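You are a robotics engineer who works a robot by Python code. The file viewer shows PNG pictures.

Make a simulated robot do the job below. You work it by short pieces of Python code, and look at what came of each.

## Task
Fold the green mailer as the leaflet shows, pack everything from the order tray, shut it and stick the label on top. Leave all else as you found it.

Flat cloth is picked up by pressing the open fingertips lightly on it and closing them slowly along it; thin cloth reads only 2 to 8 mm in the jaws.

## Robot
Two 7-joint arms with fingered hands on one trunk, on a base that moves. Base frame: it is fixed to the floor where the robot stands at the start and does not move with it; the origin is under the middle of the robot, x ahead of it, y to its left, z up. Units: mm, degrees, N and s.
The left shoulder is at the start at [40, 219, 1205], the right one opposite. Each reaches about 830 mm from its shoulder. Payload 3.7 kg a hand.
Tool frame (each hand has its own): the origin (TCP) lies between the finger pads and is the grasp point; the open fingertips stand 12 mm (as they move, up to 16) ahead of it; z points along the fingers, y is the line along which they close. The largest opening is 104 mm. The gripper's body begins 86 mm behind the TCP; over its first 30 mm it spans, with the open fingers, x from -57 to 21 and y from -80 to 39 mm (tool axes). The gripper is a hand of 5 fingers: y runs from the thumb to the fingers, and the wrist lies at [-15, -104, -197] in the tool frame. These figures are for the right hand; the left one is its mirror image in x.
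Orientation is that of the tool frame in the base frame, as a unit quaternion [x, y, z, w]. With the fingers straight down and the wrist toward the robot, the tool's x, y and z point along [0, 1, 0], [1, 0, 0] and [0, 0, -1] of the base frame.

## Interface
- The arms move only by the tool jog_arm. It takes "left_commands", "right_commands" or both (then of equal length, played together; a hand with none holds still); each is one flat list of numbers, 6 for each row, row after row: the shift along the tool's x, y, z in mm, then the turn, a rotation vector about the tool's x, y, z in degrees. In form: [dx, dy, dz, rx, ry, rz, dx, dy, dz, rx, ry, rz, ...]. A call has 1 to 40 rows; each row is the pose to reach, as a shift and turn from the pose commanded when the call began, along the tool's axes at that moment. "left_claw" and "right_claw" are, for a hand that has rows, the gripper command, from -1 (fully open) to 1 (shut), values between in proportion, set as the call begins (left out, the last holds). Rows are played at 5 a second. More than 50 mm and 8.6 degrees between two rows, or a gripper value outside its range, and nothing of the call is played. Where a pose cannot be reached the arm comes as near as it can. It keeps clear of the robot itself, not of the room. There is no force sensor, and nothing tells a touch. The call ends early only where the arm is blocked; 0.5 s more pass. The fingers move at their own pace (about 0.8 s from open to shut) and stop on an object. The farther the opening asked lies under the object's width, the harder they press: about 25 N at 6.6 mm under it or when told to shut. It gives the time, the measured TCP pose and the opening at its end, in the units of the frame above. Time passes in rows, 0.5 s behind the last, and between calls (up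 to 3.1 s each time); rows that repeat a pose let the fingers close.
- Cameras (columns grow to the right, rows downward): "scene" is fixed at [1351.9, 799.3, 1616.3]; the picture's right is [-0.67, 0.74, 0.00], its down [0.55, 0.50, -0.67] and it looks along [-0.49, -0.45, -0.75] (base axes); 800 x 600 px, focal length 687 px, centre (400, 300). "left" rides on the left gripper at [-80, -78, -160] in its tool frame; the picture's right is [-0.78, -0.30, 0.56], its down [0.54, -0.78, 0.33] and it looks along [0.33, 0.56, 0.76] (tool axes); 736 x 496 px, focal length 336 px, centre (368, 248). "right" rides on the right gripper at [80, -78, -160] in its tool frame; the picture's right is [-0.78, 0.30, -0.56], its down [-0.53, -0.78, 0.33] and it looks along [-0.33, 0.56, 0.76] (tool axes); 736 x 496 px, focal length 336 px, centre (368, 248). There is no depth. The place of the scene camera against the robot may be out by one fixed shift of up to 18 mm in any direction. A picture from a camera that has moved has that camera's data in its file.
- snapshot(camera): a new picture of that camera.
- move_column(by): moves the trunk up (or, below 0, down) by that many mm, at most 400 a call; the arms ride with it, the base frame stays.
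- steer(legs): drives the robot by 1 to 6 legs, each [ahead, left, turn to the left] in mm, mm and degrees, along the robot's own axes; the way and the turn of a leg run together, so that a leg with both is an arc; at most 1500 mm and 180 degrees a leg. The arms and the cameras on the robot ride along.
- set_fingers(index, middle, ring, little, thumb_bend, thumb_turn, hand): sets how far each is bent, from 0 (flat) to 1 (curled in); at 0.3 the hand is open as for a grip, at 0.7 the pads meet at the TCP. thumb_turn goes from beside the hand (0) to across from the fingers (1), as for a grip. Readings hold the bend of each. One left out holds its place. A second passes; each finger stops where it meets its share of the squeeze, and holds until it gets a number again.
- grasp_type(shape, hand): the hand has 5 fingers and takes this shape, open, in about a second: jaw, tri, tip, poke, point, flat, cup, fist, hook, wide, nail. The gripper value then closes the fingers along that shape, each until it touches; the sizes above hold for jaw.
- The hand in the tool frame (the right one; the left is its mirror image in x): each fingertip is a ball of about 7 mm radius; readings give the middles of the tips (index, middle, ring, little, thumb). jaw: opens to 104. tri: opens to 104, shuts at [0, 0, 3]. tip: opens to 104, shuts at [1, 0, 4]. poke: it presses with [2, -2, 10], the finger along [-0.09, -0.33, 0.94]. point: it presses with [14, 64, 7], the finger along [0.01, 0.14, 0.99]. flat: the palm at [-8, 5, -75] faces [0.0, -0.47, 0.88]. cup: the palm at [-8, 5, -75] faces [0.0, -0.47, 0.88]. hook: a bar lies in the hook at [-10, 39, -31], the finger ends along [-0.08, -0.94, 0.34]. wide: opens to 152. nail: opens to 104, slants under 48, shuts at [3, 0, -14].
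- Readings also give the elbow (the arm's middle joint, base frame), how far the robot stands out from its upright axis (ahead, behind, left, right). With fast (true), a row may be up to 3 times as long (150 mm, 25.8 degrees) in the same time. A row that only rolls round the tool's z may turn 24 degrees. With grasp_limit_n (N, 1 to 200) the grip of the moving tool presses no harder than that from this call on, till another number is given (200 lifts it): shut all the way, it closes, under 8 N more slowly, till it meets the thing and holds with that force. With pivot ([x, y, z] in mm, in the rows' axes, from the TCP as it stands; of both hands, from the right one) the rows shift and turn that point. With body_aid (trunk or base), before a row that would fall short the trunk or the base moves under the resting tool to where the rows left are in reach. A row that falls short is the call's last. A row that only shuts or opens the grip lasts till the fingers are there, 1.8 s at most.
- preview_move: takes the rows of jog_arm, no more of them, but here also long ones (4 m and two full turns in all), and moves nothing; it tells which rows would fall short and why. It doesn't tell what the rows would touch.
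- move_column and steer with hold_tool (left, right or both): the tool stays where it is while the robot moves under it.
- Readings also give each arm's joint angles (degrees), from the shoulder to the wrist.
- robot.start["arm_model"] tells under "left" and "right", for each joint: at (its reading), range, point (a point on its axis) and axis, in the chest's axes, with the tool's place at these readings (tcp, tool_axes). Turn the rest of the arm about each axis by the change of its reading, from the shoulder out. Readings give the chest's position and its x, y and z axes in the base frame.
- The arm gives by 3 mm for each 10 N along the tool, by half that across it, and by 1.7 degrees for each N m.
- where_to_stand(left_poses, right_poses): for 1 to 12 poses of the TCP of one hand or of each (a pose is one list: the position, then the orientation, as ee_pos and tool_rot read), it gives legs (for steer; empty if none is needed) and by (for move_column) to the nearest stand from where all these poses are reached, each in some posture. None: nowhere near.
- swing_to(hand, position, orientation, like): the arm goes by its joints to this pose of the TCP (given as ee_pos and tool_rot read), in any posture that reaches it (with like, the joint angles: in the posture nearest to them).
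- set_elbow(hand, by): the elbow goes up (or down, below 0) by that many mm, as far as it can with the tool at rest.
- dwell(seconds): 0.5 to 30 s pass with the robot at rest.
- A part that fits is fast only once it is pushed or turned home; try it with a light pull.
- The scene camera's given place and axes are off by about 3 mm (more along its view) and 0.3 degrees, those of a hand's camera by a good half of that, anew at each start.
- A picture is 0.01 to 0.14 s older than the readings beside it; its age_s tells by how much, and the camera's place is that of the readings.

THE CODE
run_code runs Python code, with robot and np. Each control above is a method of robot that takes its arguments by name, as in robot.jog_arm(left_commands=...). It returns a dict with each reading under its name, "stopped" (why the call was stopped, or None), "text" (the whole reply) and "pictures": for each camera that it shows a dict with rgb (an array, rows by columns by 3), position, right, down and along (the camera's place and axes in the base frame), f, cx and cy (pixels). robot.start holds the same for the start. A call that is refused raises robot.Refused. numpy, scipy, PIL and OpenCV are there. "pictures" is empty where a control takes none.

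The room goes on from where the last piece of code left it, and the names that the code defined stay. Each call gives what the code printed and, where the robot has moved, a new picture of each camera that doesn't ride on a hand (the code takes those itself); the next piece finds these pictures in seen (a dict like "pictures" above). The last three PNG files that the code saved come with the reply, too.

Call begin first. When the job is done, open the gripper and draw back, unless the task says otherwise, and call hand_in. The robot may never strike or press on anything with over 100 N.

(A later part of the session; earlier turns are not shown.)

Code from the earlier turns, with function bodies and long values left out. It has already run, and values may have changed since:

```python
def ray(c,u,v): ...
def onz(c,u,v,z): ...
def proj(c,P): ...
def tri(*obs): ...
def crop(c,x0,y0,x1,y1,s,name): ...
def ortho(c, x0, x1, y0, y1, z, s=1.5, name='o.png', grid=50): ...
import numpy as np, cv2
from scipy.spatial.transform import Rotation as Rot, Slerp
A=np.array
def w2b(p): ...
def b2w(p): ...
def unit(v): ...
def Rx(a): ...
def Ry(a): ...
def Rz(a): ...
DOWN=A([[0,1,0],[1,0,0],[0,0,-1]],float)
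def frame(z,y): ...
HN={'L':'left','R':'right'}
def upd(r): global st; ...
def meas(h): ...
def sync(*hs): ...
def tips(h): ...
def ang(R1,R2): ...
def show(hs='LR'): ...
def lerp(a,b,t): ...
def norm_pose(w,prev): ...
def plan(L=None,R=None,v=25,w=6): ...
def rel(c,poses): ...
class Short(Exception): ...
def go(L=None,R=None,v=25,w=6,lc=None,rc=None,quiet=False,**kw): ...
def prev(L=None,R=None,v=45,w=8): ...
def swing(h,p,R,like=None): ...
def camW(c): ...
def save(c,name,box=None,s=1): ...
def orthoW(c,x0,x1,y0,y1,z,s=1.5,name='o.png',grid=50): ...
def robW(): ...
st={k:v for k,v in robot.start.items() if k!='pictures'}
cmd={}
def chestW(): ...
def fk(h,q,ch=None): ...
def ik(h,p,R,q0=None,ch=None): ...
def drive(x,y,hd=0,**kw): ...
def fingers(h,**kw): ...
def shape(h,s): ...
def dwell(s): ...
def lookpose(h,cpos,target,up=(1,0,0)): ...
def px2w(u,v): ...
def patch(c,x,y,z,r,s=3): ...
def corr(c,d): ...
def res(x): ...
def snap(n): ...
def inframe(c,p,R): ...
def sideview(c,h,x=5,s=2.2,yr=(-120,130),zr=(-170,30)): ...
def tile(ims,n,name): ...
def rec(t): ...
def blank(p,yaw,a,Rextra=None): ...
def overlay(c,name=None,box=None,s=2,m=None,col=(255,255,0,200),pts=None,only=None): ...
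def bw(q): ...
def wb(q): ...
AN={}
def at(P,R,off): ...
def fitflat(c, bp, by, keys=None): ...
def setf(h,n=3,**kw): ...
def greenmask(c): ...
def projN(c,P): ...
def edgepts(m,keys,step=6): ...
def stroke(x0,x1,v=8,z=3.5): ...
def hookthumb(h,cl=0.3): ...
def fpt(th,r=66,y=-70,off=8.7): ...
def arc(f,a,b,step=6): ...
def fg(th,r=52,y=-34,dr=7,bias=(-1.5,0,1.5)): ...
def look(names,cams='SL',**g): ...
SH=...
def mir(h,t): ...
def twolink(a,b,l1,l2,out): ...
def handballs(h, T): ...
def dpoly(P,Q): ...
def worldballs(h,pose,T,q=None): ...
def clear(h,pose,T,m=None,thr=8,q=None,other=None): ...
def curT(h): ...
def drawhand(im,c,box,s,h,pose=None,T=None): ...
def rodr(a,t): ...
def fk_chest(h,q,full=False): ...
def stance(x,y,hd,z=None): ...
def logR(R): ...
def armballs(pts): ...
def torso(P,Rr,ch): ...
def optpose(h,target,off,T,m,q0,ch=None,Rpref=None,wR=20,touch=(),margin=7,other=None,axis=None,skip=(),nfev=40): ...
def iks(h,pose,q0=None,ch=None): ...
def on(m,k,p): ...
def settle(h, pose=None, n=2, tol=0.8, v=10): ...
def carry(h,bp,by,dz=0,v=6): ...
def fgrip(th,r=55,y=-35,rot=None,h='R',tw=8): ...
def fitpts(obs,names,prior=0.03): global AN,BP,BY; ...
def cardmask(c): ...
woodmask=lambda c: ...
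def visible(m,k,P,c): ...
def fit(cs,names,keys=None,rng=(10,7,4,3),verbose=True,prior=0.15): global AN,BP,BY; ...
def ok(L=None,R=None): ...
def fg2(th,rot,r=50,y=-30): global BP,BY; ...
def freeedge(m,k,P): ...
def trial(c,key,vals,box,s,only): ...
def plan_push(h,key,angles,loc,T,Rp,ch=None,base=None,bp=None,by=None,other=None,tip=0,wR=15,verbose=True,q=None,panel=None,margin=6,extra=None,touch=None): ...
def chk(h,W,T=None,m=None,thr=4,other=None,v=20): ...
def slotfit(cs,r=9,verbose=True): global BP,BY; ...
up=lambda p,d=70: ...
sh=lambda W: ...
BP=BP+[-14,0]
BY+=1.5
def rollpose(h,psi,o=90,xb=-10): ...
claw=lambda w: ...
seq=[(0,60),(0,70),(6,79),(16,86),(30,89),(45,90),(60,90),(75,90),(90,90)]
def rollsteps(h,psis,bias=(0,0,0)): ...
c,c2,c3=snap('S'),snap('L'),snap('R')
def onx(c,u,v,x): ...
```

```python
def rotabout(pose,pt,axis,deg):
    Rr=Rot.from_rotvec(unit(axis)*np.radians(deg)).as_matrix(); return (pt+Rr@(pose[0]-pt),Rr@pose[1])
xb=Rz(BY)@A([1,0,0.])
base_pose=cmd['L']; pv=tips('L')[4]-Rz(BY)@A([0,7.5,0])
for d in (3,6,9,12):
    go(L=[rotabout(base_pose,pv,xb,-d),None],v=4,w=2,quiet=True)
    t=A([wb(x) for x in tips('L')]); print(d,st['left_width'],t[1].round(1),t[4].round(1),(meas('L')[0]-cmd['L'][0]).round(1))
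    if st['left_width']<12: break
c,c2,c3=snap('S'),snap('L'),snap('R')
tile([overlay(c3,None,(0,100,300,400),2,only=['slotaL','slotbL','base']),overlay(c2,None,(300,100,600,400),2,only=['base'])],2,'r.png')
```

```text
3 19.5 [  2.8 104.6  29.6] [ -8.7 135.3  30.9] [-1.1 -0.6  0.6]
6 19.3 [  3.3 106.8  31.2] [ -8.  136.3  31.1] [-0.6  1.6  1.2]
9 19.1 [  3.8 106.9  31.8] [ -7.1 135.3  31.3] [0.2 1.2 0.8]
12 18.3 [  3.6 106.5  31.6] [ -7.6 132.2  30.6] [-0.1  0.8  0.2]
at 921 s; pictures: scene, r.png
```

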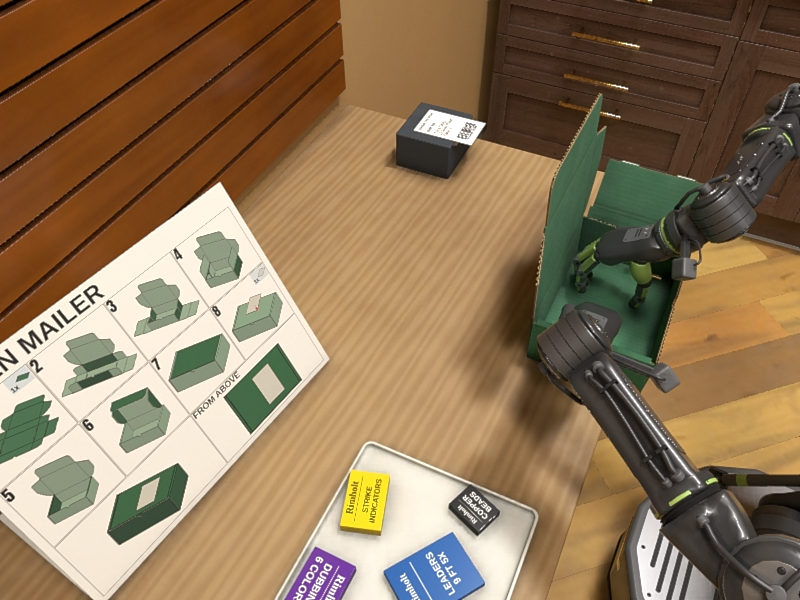

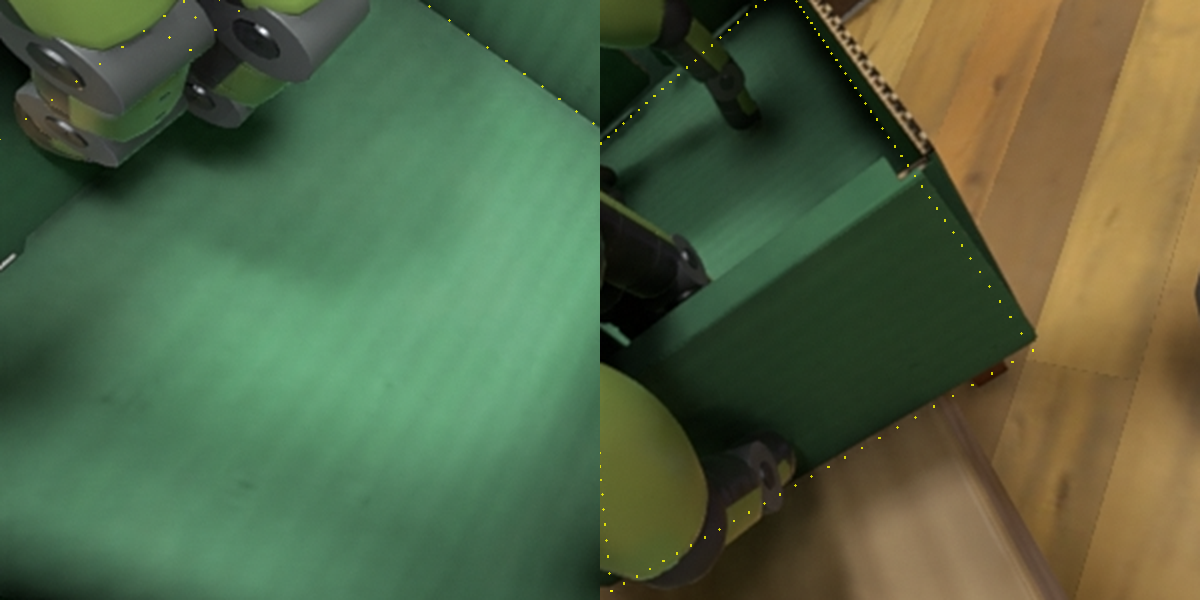

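```python
AN.update(oL=91,sL=86,iL=88)
fit([c,c2],['x','y','yaw'],rng=(7,5,4,3),keys=['oR','iR','lid','t','dR','dL','oL','b'])
print('tab',wb(onz(c3,7.5,227.5,2.7)).round(1)); print(A([wb(x) for x in tips('L')]).round(1).tolist(),st['left_fingertips'],st['left_bend']); show()
tile([overlay(c3,None,s=1,only=['slotaL','slotbL','slotaR','slotbR','base']),overlay(c,None,(500,160,720,400),2.07)],2,'r.png')
```

```text
fit x=54.4 y=-38.7 yaw=-1.6 n 200 med 0.49
tab [-30.8 113.3   2.7]
[[-12.7, 109.9, 31.6], [3.8, 108.9, 31.6], [19.4, 110.6, 34.8], [35.7, 110.1, 47.3], [-7.4, 134.7, 30.6]] [[-5.3, 14.0, 3.5], [11.2, 14.7, 3.7], [26.8, 13.3, 0.2], [43.1, 15.5, -12.1], [-0.4, -10.7, 0.6]] [0.66, 0.66, 0.65, 0.65, 0.64, 1.0]
L p [50.7 85.6 32.9] err [-0.1  0.8  0.2] 0.6deg w 18.3 q [35, 41, -43, 96, 90, -70, -58]
R p [ 61.4 -75.1  14.4] err [ 2.1 -1.9  7.4] 0.4deg w 64.6 q [53, 26, -82, 109, 19, -86, 81]
at 921 s; pictures: r.png
```

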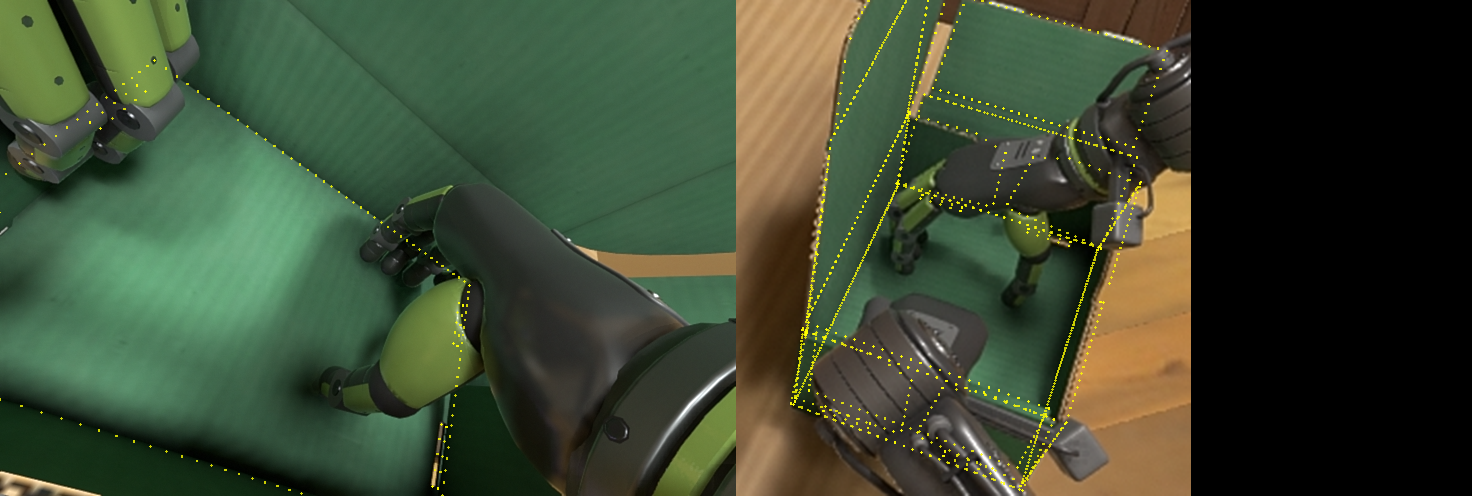

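```python
yb=Rz(BY)@A([0,1,0.])
def rep(h,tag=''):
    t=A([wb(x) for x in tips(h)]); print(tag,st[HN[h]+'_width'],'ind',t[0].round(1),'mid',t[1].round(1),'th',t[4].round(1),'gap',round(abs(t[4,1]-t[:3,1].mean()),1),(meas(h)[0]-cmd[h][0]).round(1))
go(L=[cmd['L'][0]+yb*2.5,None,None],lc=1,quiet=True); rep('L','out')
base_pose=cmd['L']; pv=tips('L')[4]-yb*7.5
for d in (3,6):
    go(L=[rotabout(base_pose,pv,xb,-d),None],v=4,w=2,quiet=True); rep('L',d)
c,c2,c3=snap('S'),snap('L'),snap('R')
tile([overlay(c3,None,(0,100,300,400),2,only=['slotaL','slotbL','base']),overlay(c2,None,(300,100,600,400),2,only=['base'])],2,'r.png')
```

```text
out 17.3 ind [-12.5 113.4  31.1] mid [  2.9 112.6  32.9] th [ -6.7 136.4  29.7] gap 23.1 [-0.3  0.5 -0.3]
3 12.4 ind [-12.2 117.8  31.4] mid [  1.7 116.3  31.5] th [ -7.5 135.5  28.9] gap 18.8 [-0.5  1.4 -1.4]
6 11.9 ind [-13.7 117.3  31.8] mid [  2.5 116.1  31.2] th [ -7.6 135.7  28.5] gap 19.0 [-0.6  1.5 -1.5]
at 925 s; pictures: scene, r.png
```

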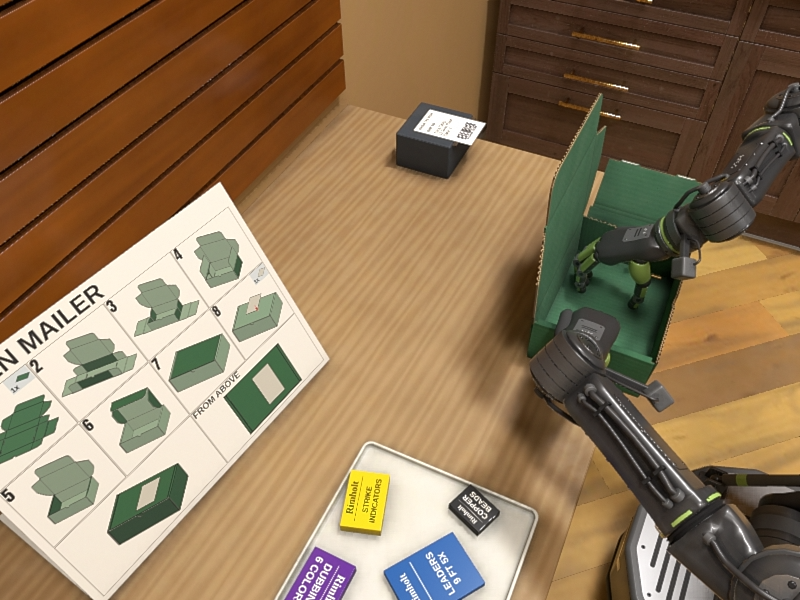

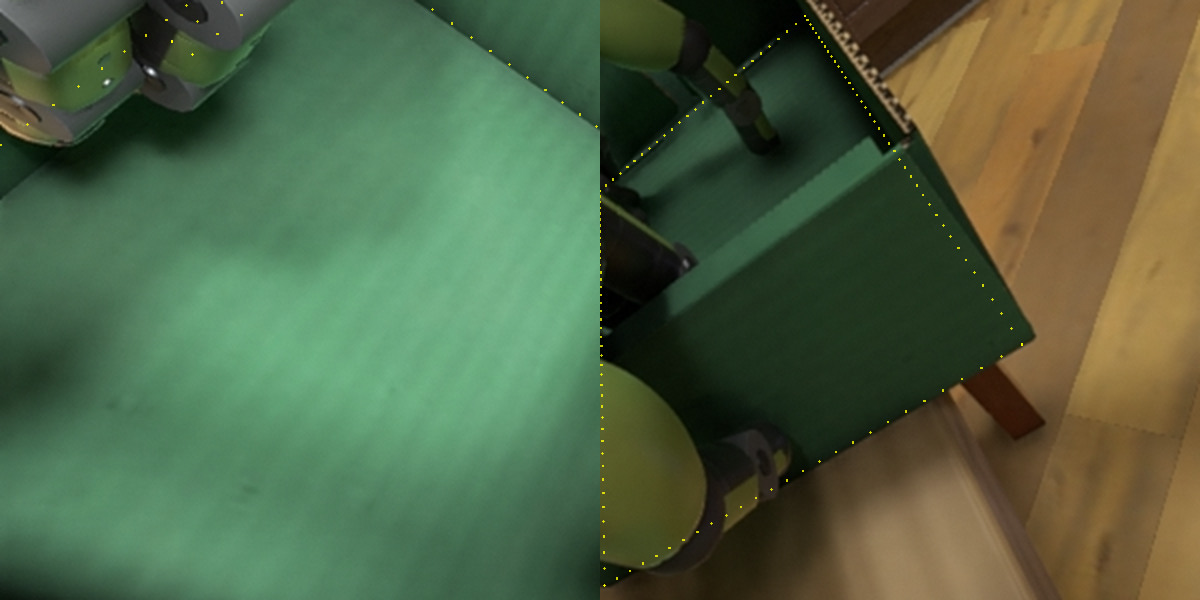

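```python
base_pose=cmd['L']; pv=tips('L')[4]-yb*7.5
go(L=[rotabout(base_pose,pv,xb,10),None],v=4,w=2,quiet=True); rep('L','back')
go(L=[None],lc=claw(30),quiet=True); dwell(1); rep('L','open')
c,c2,c3=snap('S'),snap('L'),snap('R')
tile([overlay(c3,None,(0,100,300,400),2,only=['slotaL','slotbL','base']),overlay(c2,None,(300,100,600,400),2,only=['base'])],2,'r.png')
```

```text
back 11.5 ind [-12.8 116.   31.1] mid [  2.5 116.4  31.2] th [ -7.3 135.3  30.4] gap 19.0 [-0.5  1.4 -0.7]
open 30.4 ind [-13.9 103.3  31.4] mid [  3.5 102.5  32.3] th [ -7.1 147.7  27.2] gap 44.6 [-0.3  0.1  0.5]
at 929 s; pictures: scene, r.png
```

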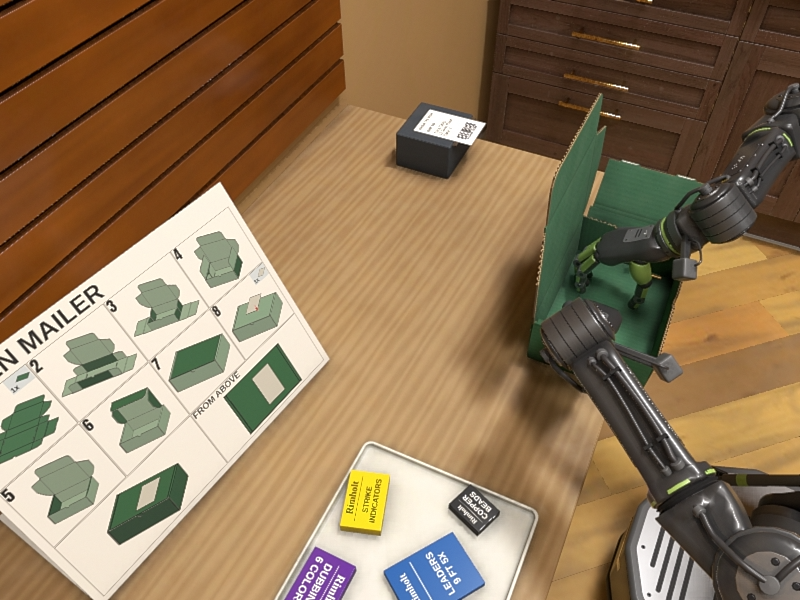

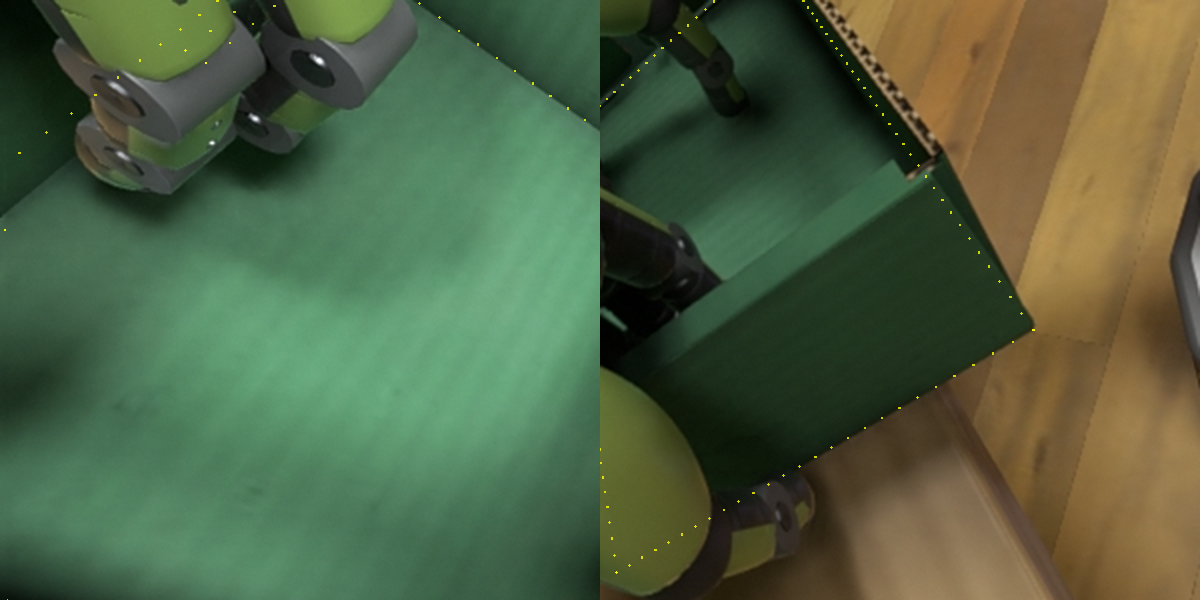

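```python
p,R=cmd['L']; go(L=[p+[0,0,40],p+[0,8,85],(p+[0,110,130],Rz(25)@R)],v=15,quiet=True)
go(R=[cmd['R'][0]+[0,0,25],(bw([0,-20,75]),Rz(BY+35)@DOWN)],v=15,quiet=True)
AN.update(oL=90,sL=90,iL=90,feL=90,beL=90,f=87)
c,c2,c3=look(['x','y','yaw','b'],'SLR')
tile([overlay(c3,None,s=1,only=['slotaL','slotbL','slotaR','slotbR']),overlay(c2,None,s=1)],2,'r.png'); save(c,'s.png',(480,150,740,420),3)
```

```text
fit x=54.6 y=-38.4 yaw=-1.2 b=86.0 n 323 med 0.61
at 935 s; pictures: scene, r.png, s.png
```

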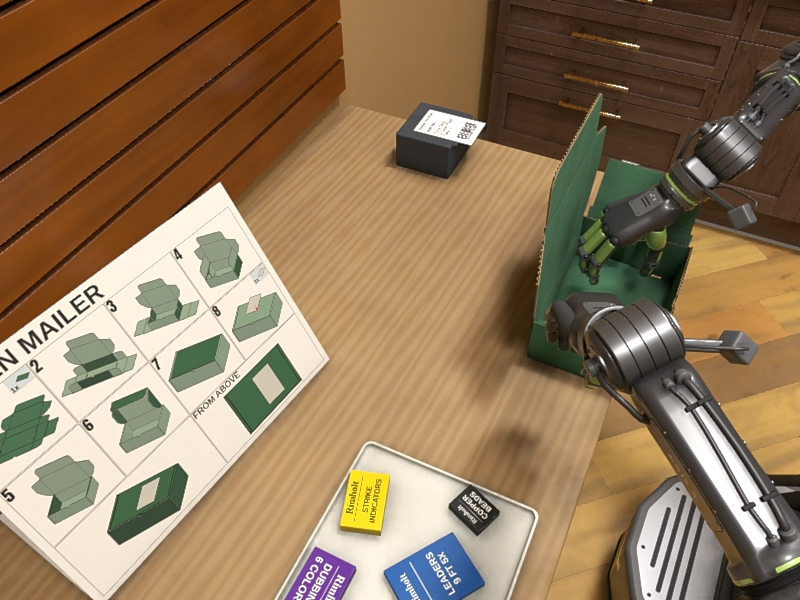

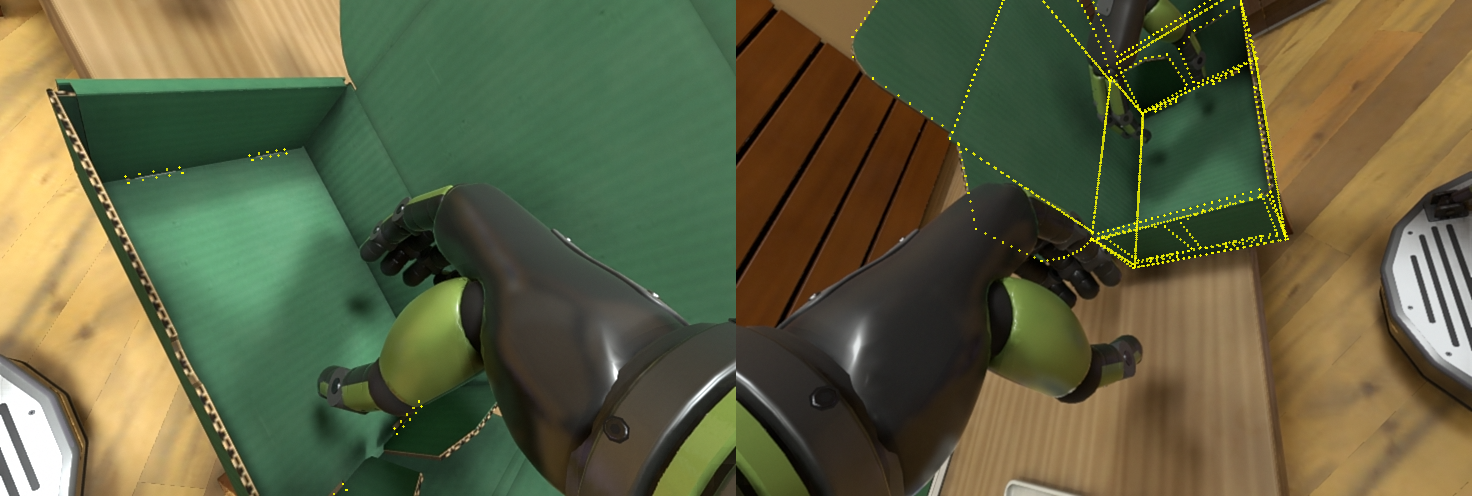

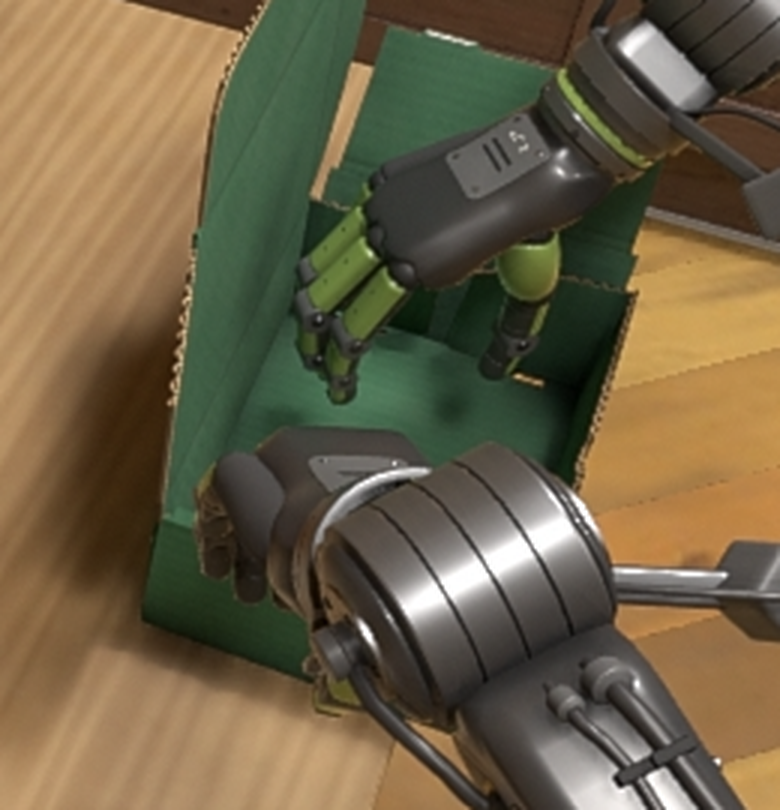

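```python
W=[(bw([-5,-30,190]),Rz(BY+20)@DOWN),(A([75,-200,200.]),Rz(20)@DOWN),(A([70,-340,190.]),Rz(45)@Ry(-15)@DOWN)]
chk('R',W)
go(R=W,v=22,quiet=True)
go(L=[(A([70,200,170.]),Rz(-20)@DOWN)],v=22,quiet=True)
drive(-388,-58,1); show()
oth=worldballs('R',meas('R'),curT('R'),st['right_joint angles'])
W=[(bw([0,100,140]),Rz(BY-5)@DOWN),(bw([0,35,130]),Rz(BY)@DOWN),bw([4,35,22])]; chk('L',W,T=SH['jaw'](66),other=oth)
go(L=W,v=22,lc=-0.25,quiet=True); go(L=[bw([4,35,14])],v=5,quiet=True); go(L=[bw([4,35,7])],v=4)
c,c2,c3=look(['x','y','yaw','b','oR'],'SLR');slotfit([c,c2,c3])
tile([trial(c2,'beR',[86,90,94],(436,0,736,300),2,['beR','slotaR','slotbR']),trial(c,'beR',[86,90,94],(560,190,710,340),4,['beR','slotaR']),trial(c,'feR',[86,90,94],(560,190,710,340),4,['feR','slotbR'])],3,'r.png')
```

```text
every row is in reach right fingertips at the last pose, as now bent (base frame): [[370.0, 444.0, 998.0], [362.0, 429.0, 997.0], [353.0, 415.0, 1001.0], [345.0, 402.0, 1013.0], [298.0, 476.0, 977.0]]
drive None [-385.   -55.4] 0.8
L p [ 50.9 186.6 170.6] err [0. 0. 0.] 0.0deg w 30.4 q [40, 60, -35, 126, 56, -80, 34]
R p [  88.7 -352.9  189. ] err [0. 0. 0.] 0.0deg w 65.8 q [57, 80, -60, 106, 112, -44, -36]
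every row is in reach left fingertips at the last pose, as now bent (base frame): [[655.0, 544.0, 819.0], [671.0, 549.0, 820.0], [687.0, 553.0, 823.0], [702.0, 554.0, 835.0], [649.0, 589.0, 820.0]]
L p [60.1 -0.8 13.8] err [0.8 2.7 6.8] 0.5deg w 64.4 q [38, 25, -65, 111, 12, -87, 65]
fit x=56.2 y=-39.3 yaw=-1.3 b=86.4 oR=67.1 n 334 med 0.59
slots 2 [ 55.3 -39.1] -1.3 res 1.0
at 948 s; pictures: scene, r.png
```

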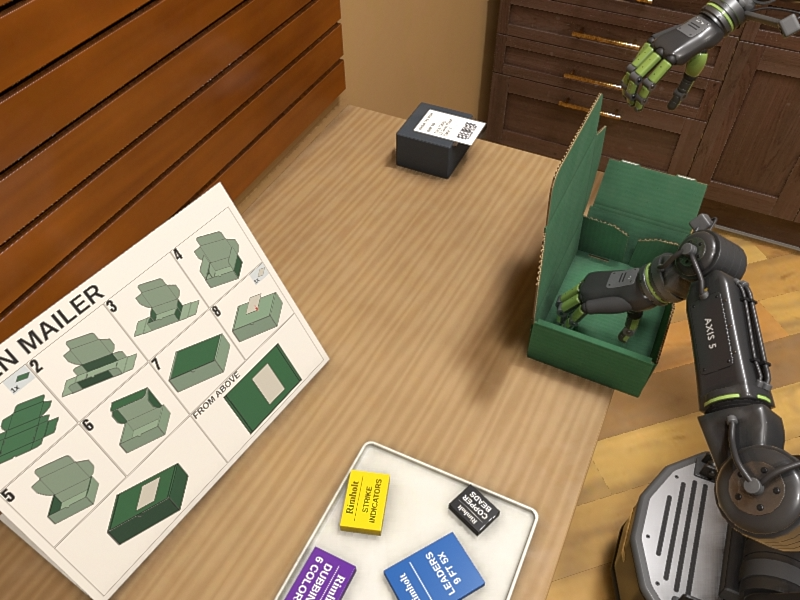

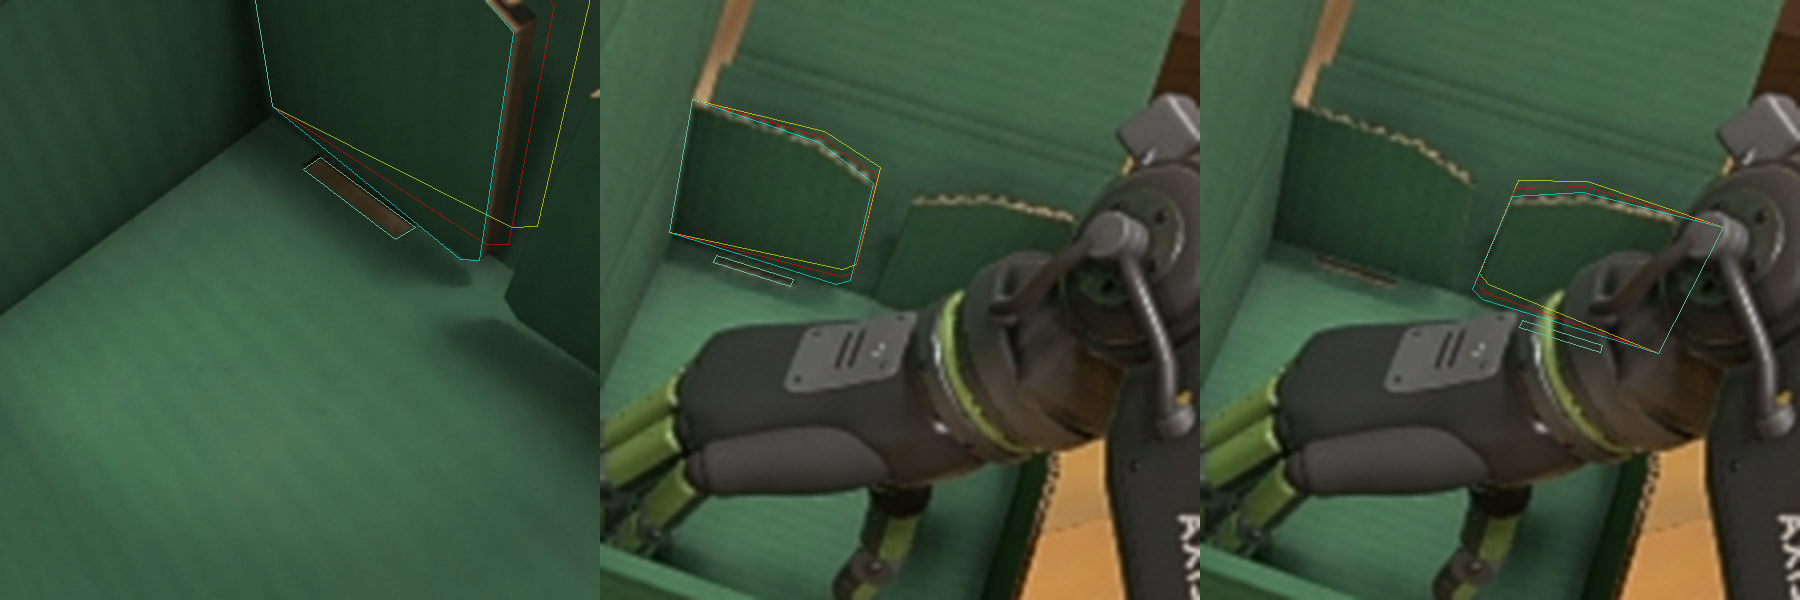

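```python
oth=worldballs('L',meas('L'),curT('L'),st['left_joint angles'])
PR=[rollpose('R',*s)[0] for s in seq]
for s,p in zip(seq,PR): print(s,clear('R',p,SH['jaw'](77),blank(BP,BY,rollpose('R',*s)[2]),thr=-1.5,other=oth),end=';')
app=[(PR[0][0]+[0,-70,50],Rz(-20)@PR[0][1]),(PR[0][0]+[0,-15,0],PR[0][1])]
chk('R',app,T=SH['jaw'](77),other=oth); t=ok(R=app+PR+[rollpose('R',180)[0]]);print(t[:200])
assert t.startswith('every')
go(R=app,v=22,w=7,rc=claw(78))
go(R=PR,v=6,w=3)
AN.update(oR=90,sR=45,iR=45);c,c2,c3=look(['x','y','yaw'],'SLR')
tile([overlay(c3,None,s=1),overlay(c2,None,s=1)],2,'r.png')
```

```text
(0, 60) ;(0, 70) ;(6, 79) ;(16, 86) ;(30, 89) ;(45, 90) ;(60, 90) ;(75, 90) ;(90, 90) ;every row is in reach right fingertips at the last pose, as now bent (base frame): [[396.0, 514.0, 922.0], [400.0, 497.0, 922.0], [402.0, 480.0, 925.0], [399.0, 464.0, 934.0], [344.0, 493.0, 863.0]]
every row is in reach right fingertips at the last pose, as now bent (base frame): [[534.0, 553.0, 827.0], [539.0, 536.0, 827.0], [543.0, 520.0, 831.0], [550.0, 506.0, 842.0], [458.0, 525.0, 831.0]]
R p [  39.  -293.3   96.4] err [-0.8  3.4  2.8] 0.2deg w 77.8 q [23, 51, -27, 73, 141, -84, -98]
R p [  41.8 -141.1   71.1] err [-1.2  2.8  1.4] 0.6deg w 79.4 q [30, 43, -41, 92, 118, -59, -77]
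fit x=56.0 y=-37.7 yaw=-1.3 n 353 med 0.65
at 959 s; pictures: scene, r.png
```

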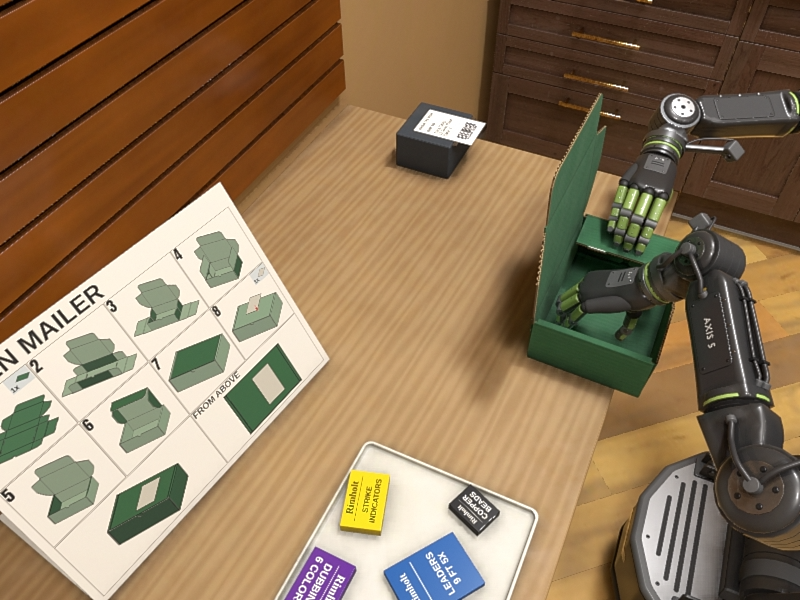

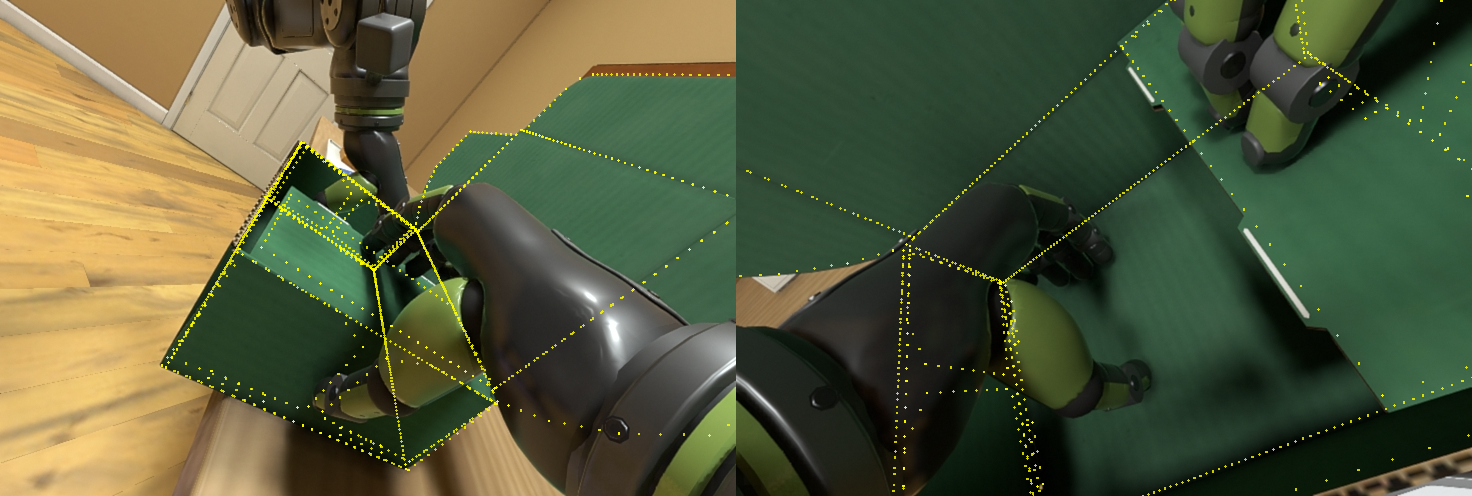

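```python
xb=Rz(BY)@A([1,0,0.]);yb=Rz(BY)@A([0,1,0.])
rollsteps('R',[100,110,118,126,134,142,150,158,165],bias=A([0.5,-2.0,-1]))
go(R=[None]*2,rc=1,quiet=True); rep('R','shut')
c,c2,c3=snap('S'),snap('L'),snap('R')
tile([overlay(c3,None,(140,100,440,400),2,only=['base']),overlay(c2,None,(436,100,736,400),2,only=['slotaR','slotbR','base'])],2,'r.png')
```

```text
100 72 75.3 mid [  0.8 -64.4  80.9] th [ -10.  -137.8   39.8] err [-0.8  1.7  1. ]
110 67 69.2 mid [  2.9 -64.6  72.5] th [  -8.8 -138.1   36.4] err [0.9 1.3 1.4]
118 60 58.8 mid [  1.5 -69.7  63.9] th [  -9.3 -136.8   36. ] err [-0.3  1.1  2.2]
126 55 52.6 mid [  0.3 -74.7  56. ] th [ -10.8 -138.4   34.1] err [-0.8 -0.8  1.5]
134 49 49.2 mid [  2.  -76.9  48.9] th [  -8.9 -137.2   34. ] err [0.9 0.4 1.7]
142 43 43.0 mid [  2.1 -81.1  44.3] th [  -8.5 -136.9   31.8] err [1.3 0.6 2. ]
150 36 37.5 mid [  2.9 -87.4  38.9] th [  -9.  -137.2   32.8] err [0.8 0.4 2.1]
158 30 28.1 mid [  1.5 -99.6  31.7] th [  -9.3 -136.    29.2] err [ 0.2 -2.  -1. ]
165 23 25.1 mid [  2.  -98.8  30.5] th [  -9.1 -135.6   30.8] err [0.4 0.8 0.6]
shut 20.9 ind [ -14.4 -104.1   31.7] mid [   2.8 -103.4   30.3] th [  -9.  -136.1   30.7] gap 32.2 [ 0.8 -1.5  1.2]
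at 973 s; pictures: scene, r.png
```

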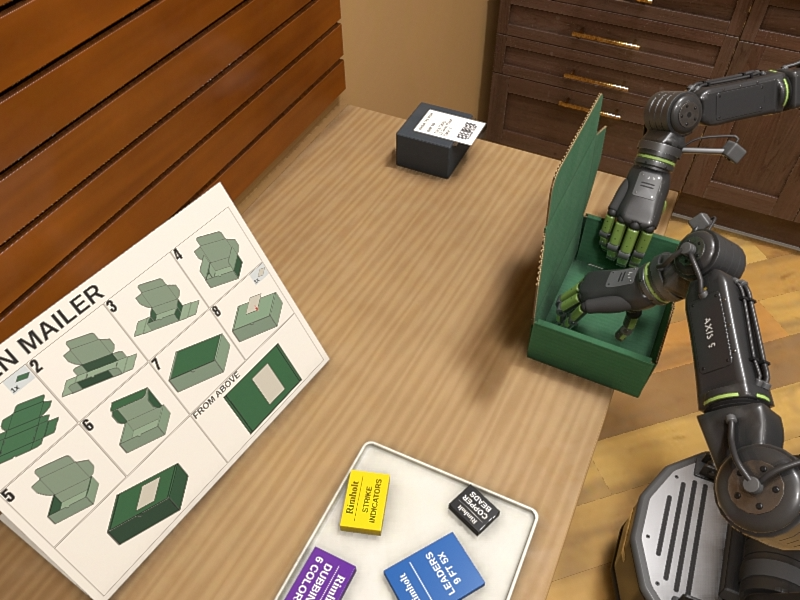

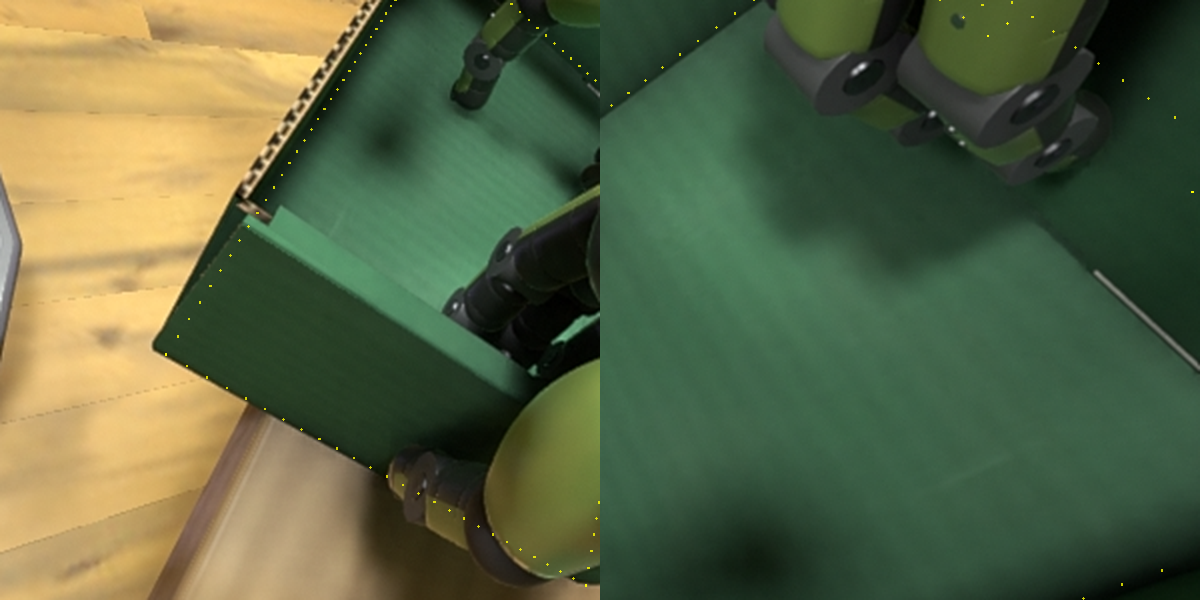

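```python
def gap(h):
    t=A([wb(x) for x in tips(h)]); return abs(t[4,1]-t[:3,1].mean())
for i in range(7):
    pv=tips('R')[4]+yb*7.5; p,R=rotabout(cmd['R'],pv,xb,3)
    sft=np.clip(-136.0-wb(tips('R')[4])[1],-2.0,0)-0.7
    go(R=[(p+yb*sft,R),None],v=4,w=2,rc=1,quiet=True); rep('R',3*(i+1))
    if gap('R')<20.3: break
tot=3*(i+1)
c,c2,c3=snap('S'),snap('L'),snap('R')
tile([save(c,None,(560,190,710,340),4),overlay(c2,None,(436,100,736,400),2,only=['slotaR','slotbR','base'])],2,'r.png')
```

```text
3 20.7 ind [ -14.2 -102.7   32.5] mid [   3.2 -102.    31.8] th [  -8.5 -133.8   29.6] gap 31.1 [1.  0.6 0.7]
6 19.9 ind [ -15.1 -105.4   32.8] mid [   1.7 -105.    31.4] th [  -9.6 -135.7   28.3] gap 30.3 [ 0.1  0.7 -0.3]
9 19.5 ind [ -15.1 -106.9   33.4] mid [   1.8 -107.2   33.4] th [  -9.1 -134.5   29.3] gap 27.0 [ 0.6  1.7 -0. ]
12 16.1 ind [ -13.5 -112.1   34.4] mid [   3.  -112.2   33.3] th [  -8.4 -135.3   29.9] gap 23.0 [1.4 1.  0.2]
15 11.7 ind [ -17.1 -116.2   34. ] mid [   1.8 -116.1   33.9] th [ -10.7 -134.3   30. ] gap 18.5 [-0.2  1.5  0. ]
at 979 s; pictures: scene, r.png
```

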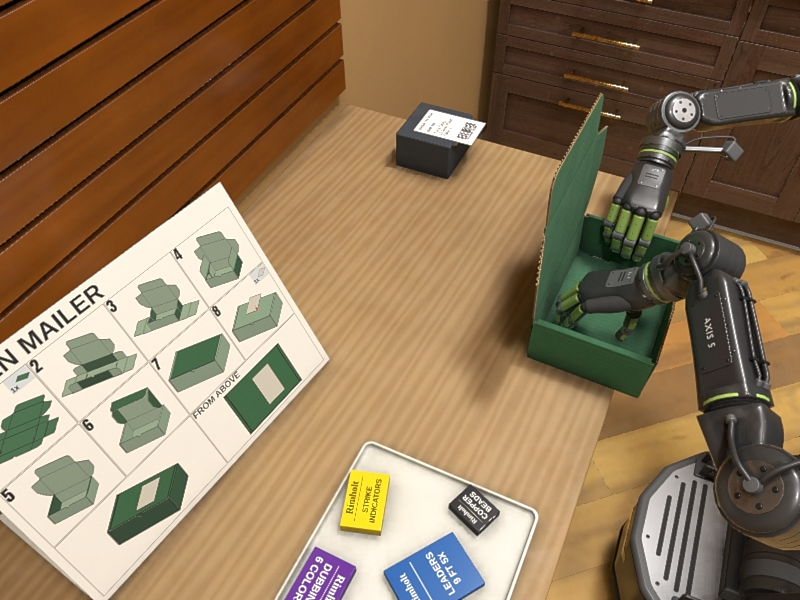

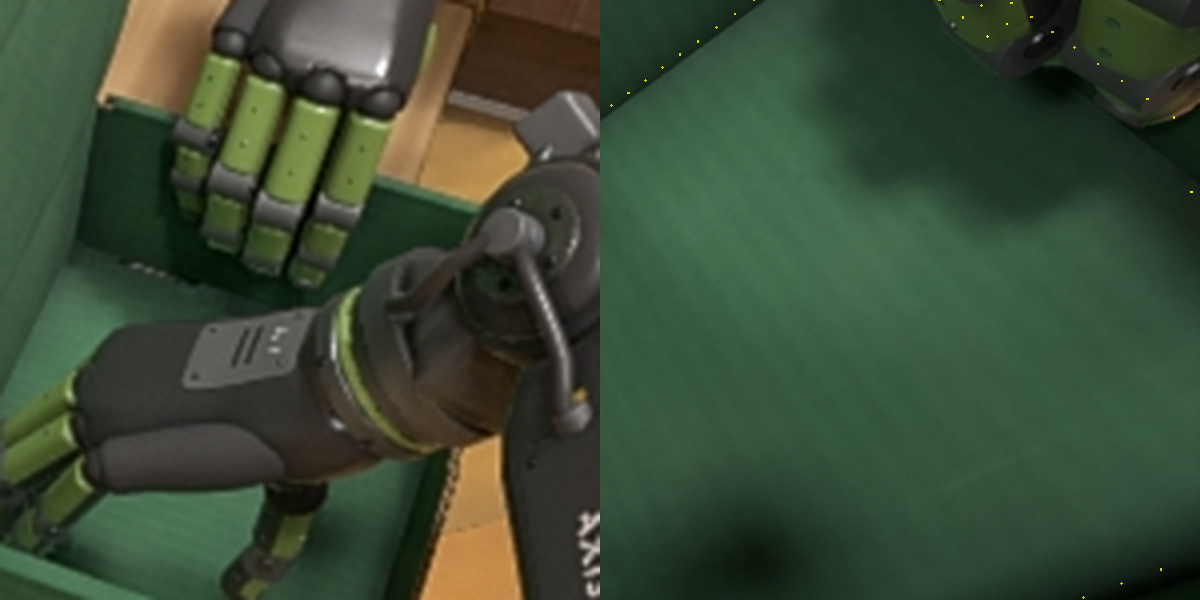

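```python
import inspect
print(BP,BY,AN)
show()
print(cmd['L'][0], cmd['R'][0])
print(np.round(cmd['R'][1],2))
```

```text
<lambda> (w)
<lambda> (p, d=70)
[ 56.00270256 -37.67603042] -1.2944976847181018 {'f': 87, 'z': 0, 'pitch': 0, 'roll': 0, 'b': np.float64(86.41351897261714), 'lid': np.float64(0.8937347097512595), 'dL': np.float64(14.438522900011284), 'oL': 90, 'dR': np.float64(0.9722817799279163), 't': np.float64(0.3974219672192393), 'beL': 90, 'beR': 90, 'feL': 90, 'feR': 90, 'oR': 90, 'sL': 90, 'iL': 90, 'sR': 82.5, 'iR': 82.5}
L p [61.5 -2.7 13.2] err [2.2 0.8 6.2] 0.6deg w 59.4 q [38, 24, -65, 110, 12, -87, 65]
R p [  43.4 -164.7   33.3] err [-0.2  1.5  0. ] 0.4deg w 11.7 q [37, 45, -51, 94, 103, -59, -66]
[59.33449417 -3.4678807   7.        ] [  43.64075908 -166.2140241    33.2572743 ]
[[-1.    0.02  0.01]
 [ 0.02  0.95  0.3 ]
 [-0.    0.3  -0.95]]
at 979 s; pictures: none, as the robot has not moved
```

```python
p=rotabout(cmd['R'], tips('R')[4]+yb*7.5, xb, -10)
go(R=[p],v=6,w=3)
go(R=[p,p],rc=claw(32))
print(np.round([wb(t) for t in tips('R')],1))
p2=up(p,85)
go(R=[up(p,30),p2],v=12)
print(np.round([wb(t) for t in tips('R')],1))
cs=snap('S'); cl=snap('L'); cr=snap('R')
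save(cl,'l.png'); save(cr,'r.png')
```

```text
R p [  44.8 -162.9   33.9] err [1.2 2.7 0.3] 0.4deg w 8.7 q [43, 44, -56, 97, 93, -62, -54]
R p [  44.9 -163.    34.9] err [1.3 2.7 1.3] 0.4deg w 33.6 q [43, 44, -56, 97, 93, -62, -54]
[[ -14.5 -101.7   34.5]
 [   2.6 -102.4   34.6]
 [  19.5 -103.3   38.1]
 [  33.3 -101.6   50.6]
 [  -7.9 -148.6   28.8]]
R p [  44.6 -165.   119.3] err [1.  0.7 0.7] 0.3deg w 33.6 q [51, 47, -53, 104, 97, -68, -45]
[[ -14.7 -103.7  118.9]
 [   2.4 -104.5  118.9]
 [  19.3 -105.4  122.5]
 [  33.1 -103.7  135. ]
 [  -8.2 -150.6  113.3]]
at 984 s; pictures: scene, l.png, r.png
```

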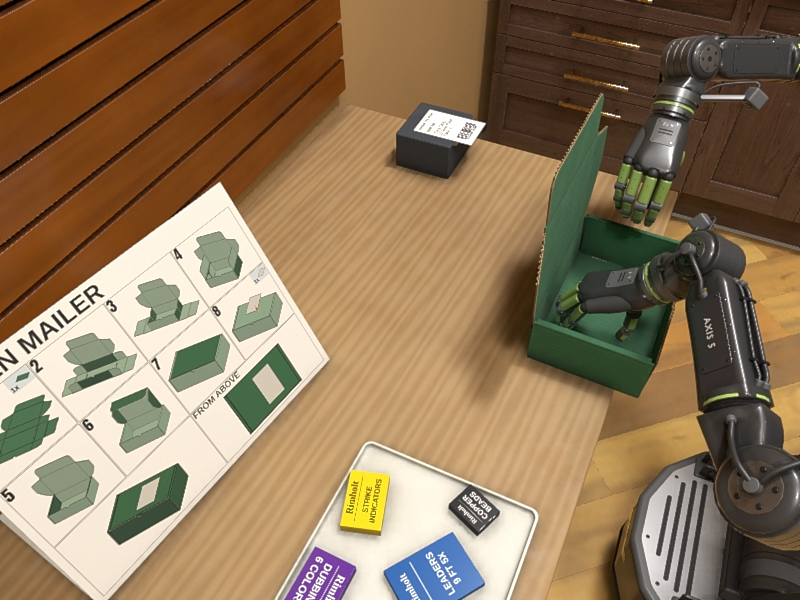

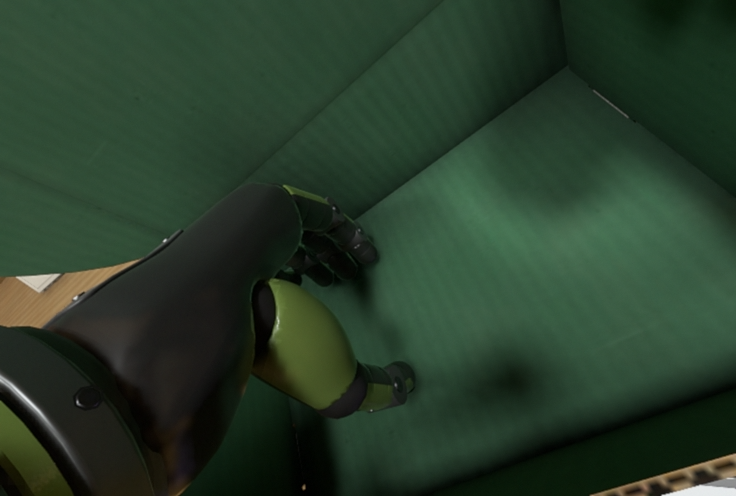

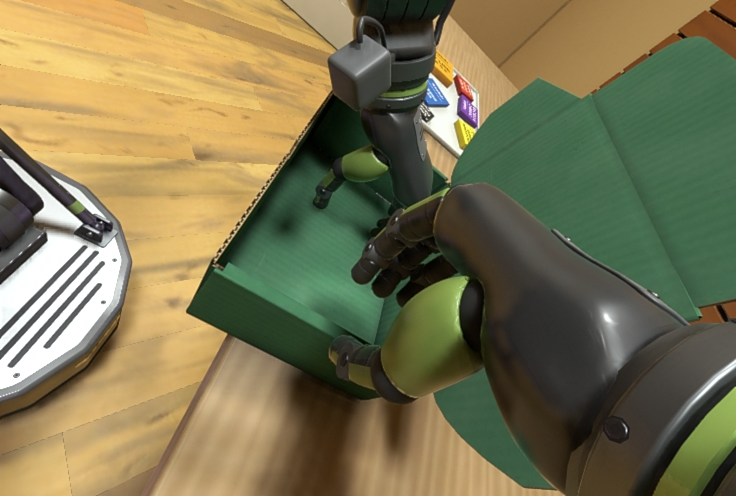

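```python
AN.update(oR=90,sR=90,iR=90)
from PIL import Image
im=cl['rgb'].astype(float)
im=(255*(im/255)**0.5).astype(np.uint8)
Image.fromarray(im).crop((500,20,736,260)).resize((944,960),Image.BICUBIC).save('a.png')
save(cs,'b.png',(510,180,720,410),4)
overlay(cs,'c.png',(480,60,760,420),3)
```

```text
at 984 s; pictures: a.png, b.png, c.png
```

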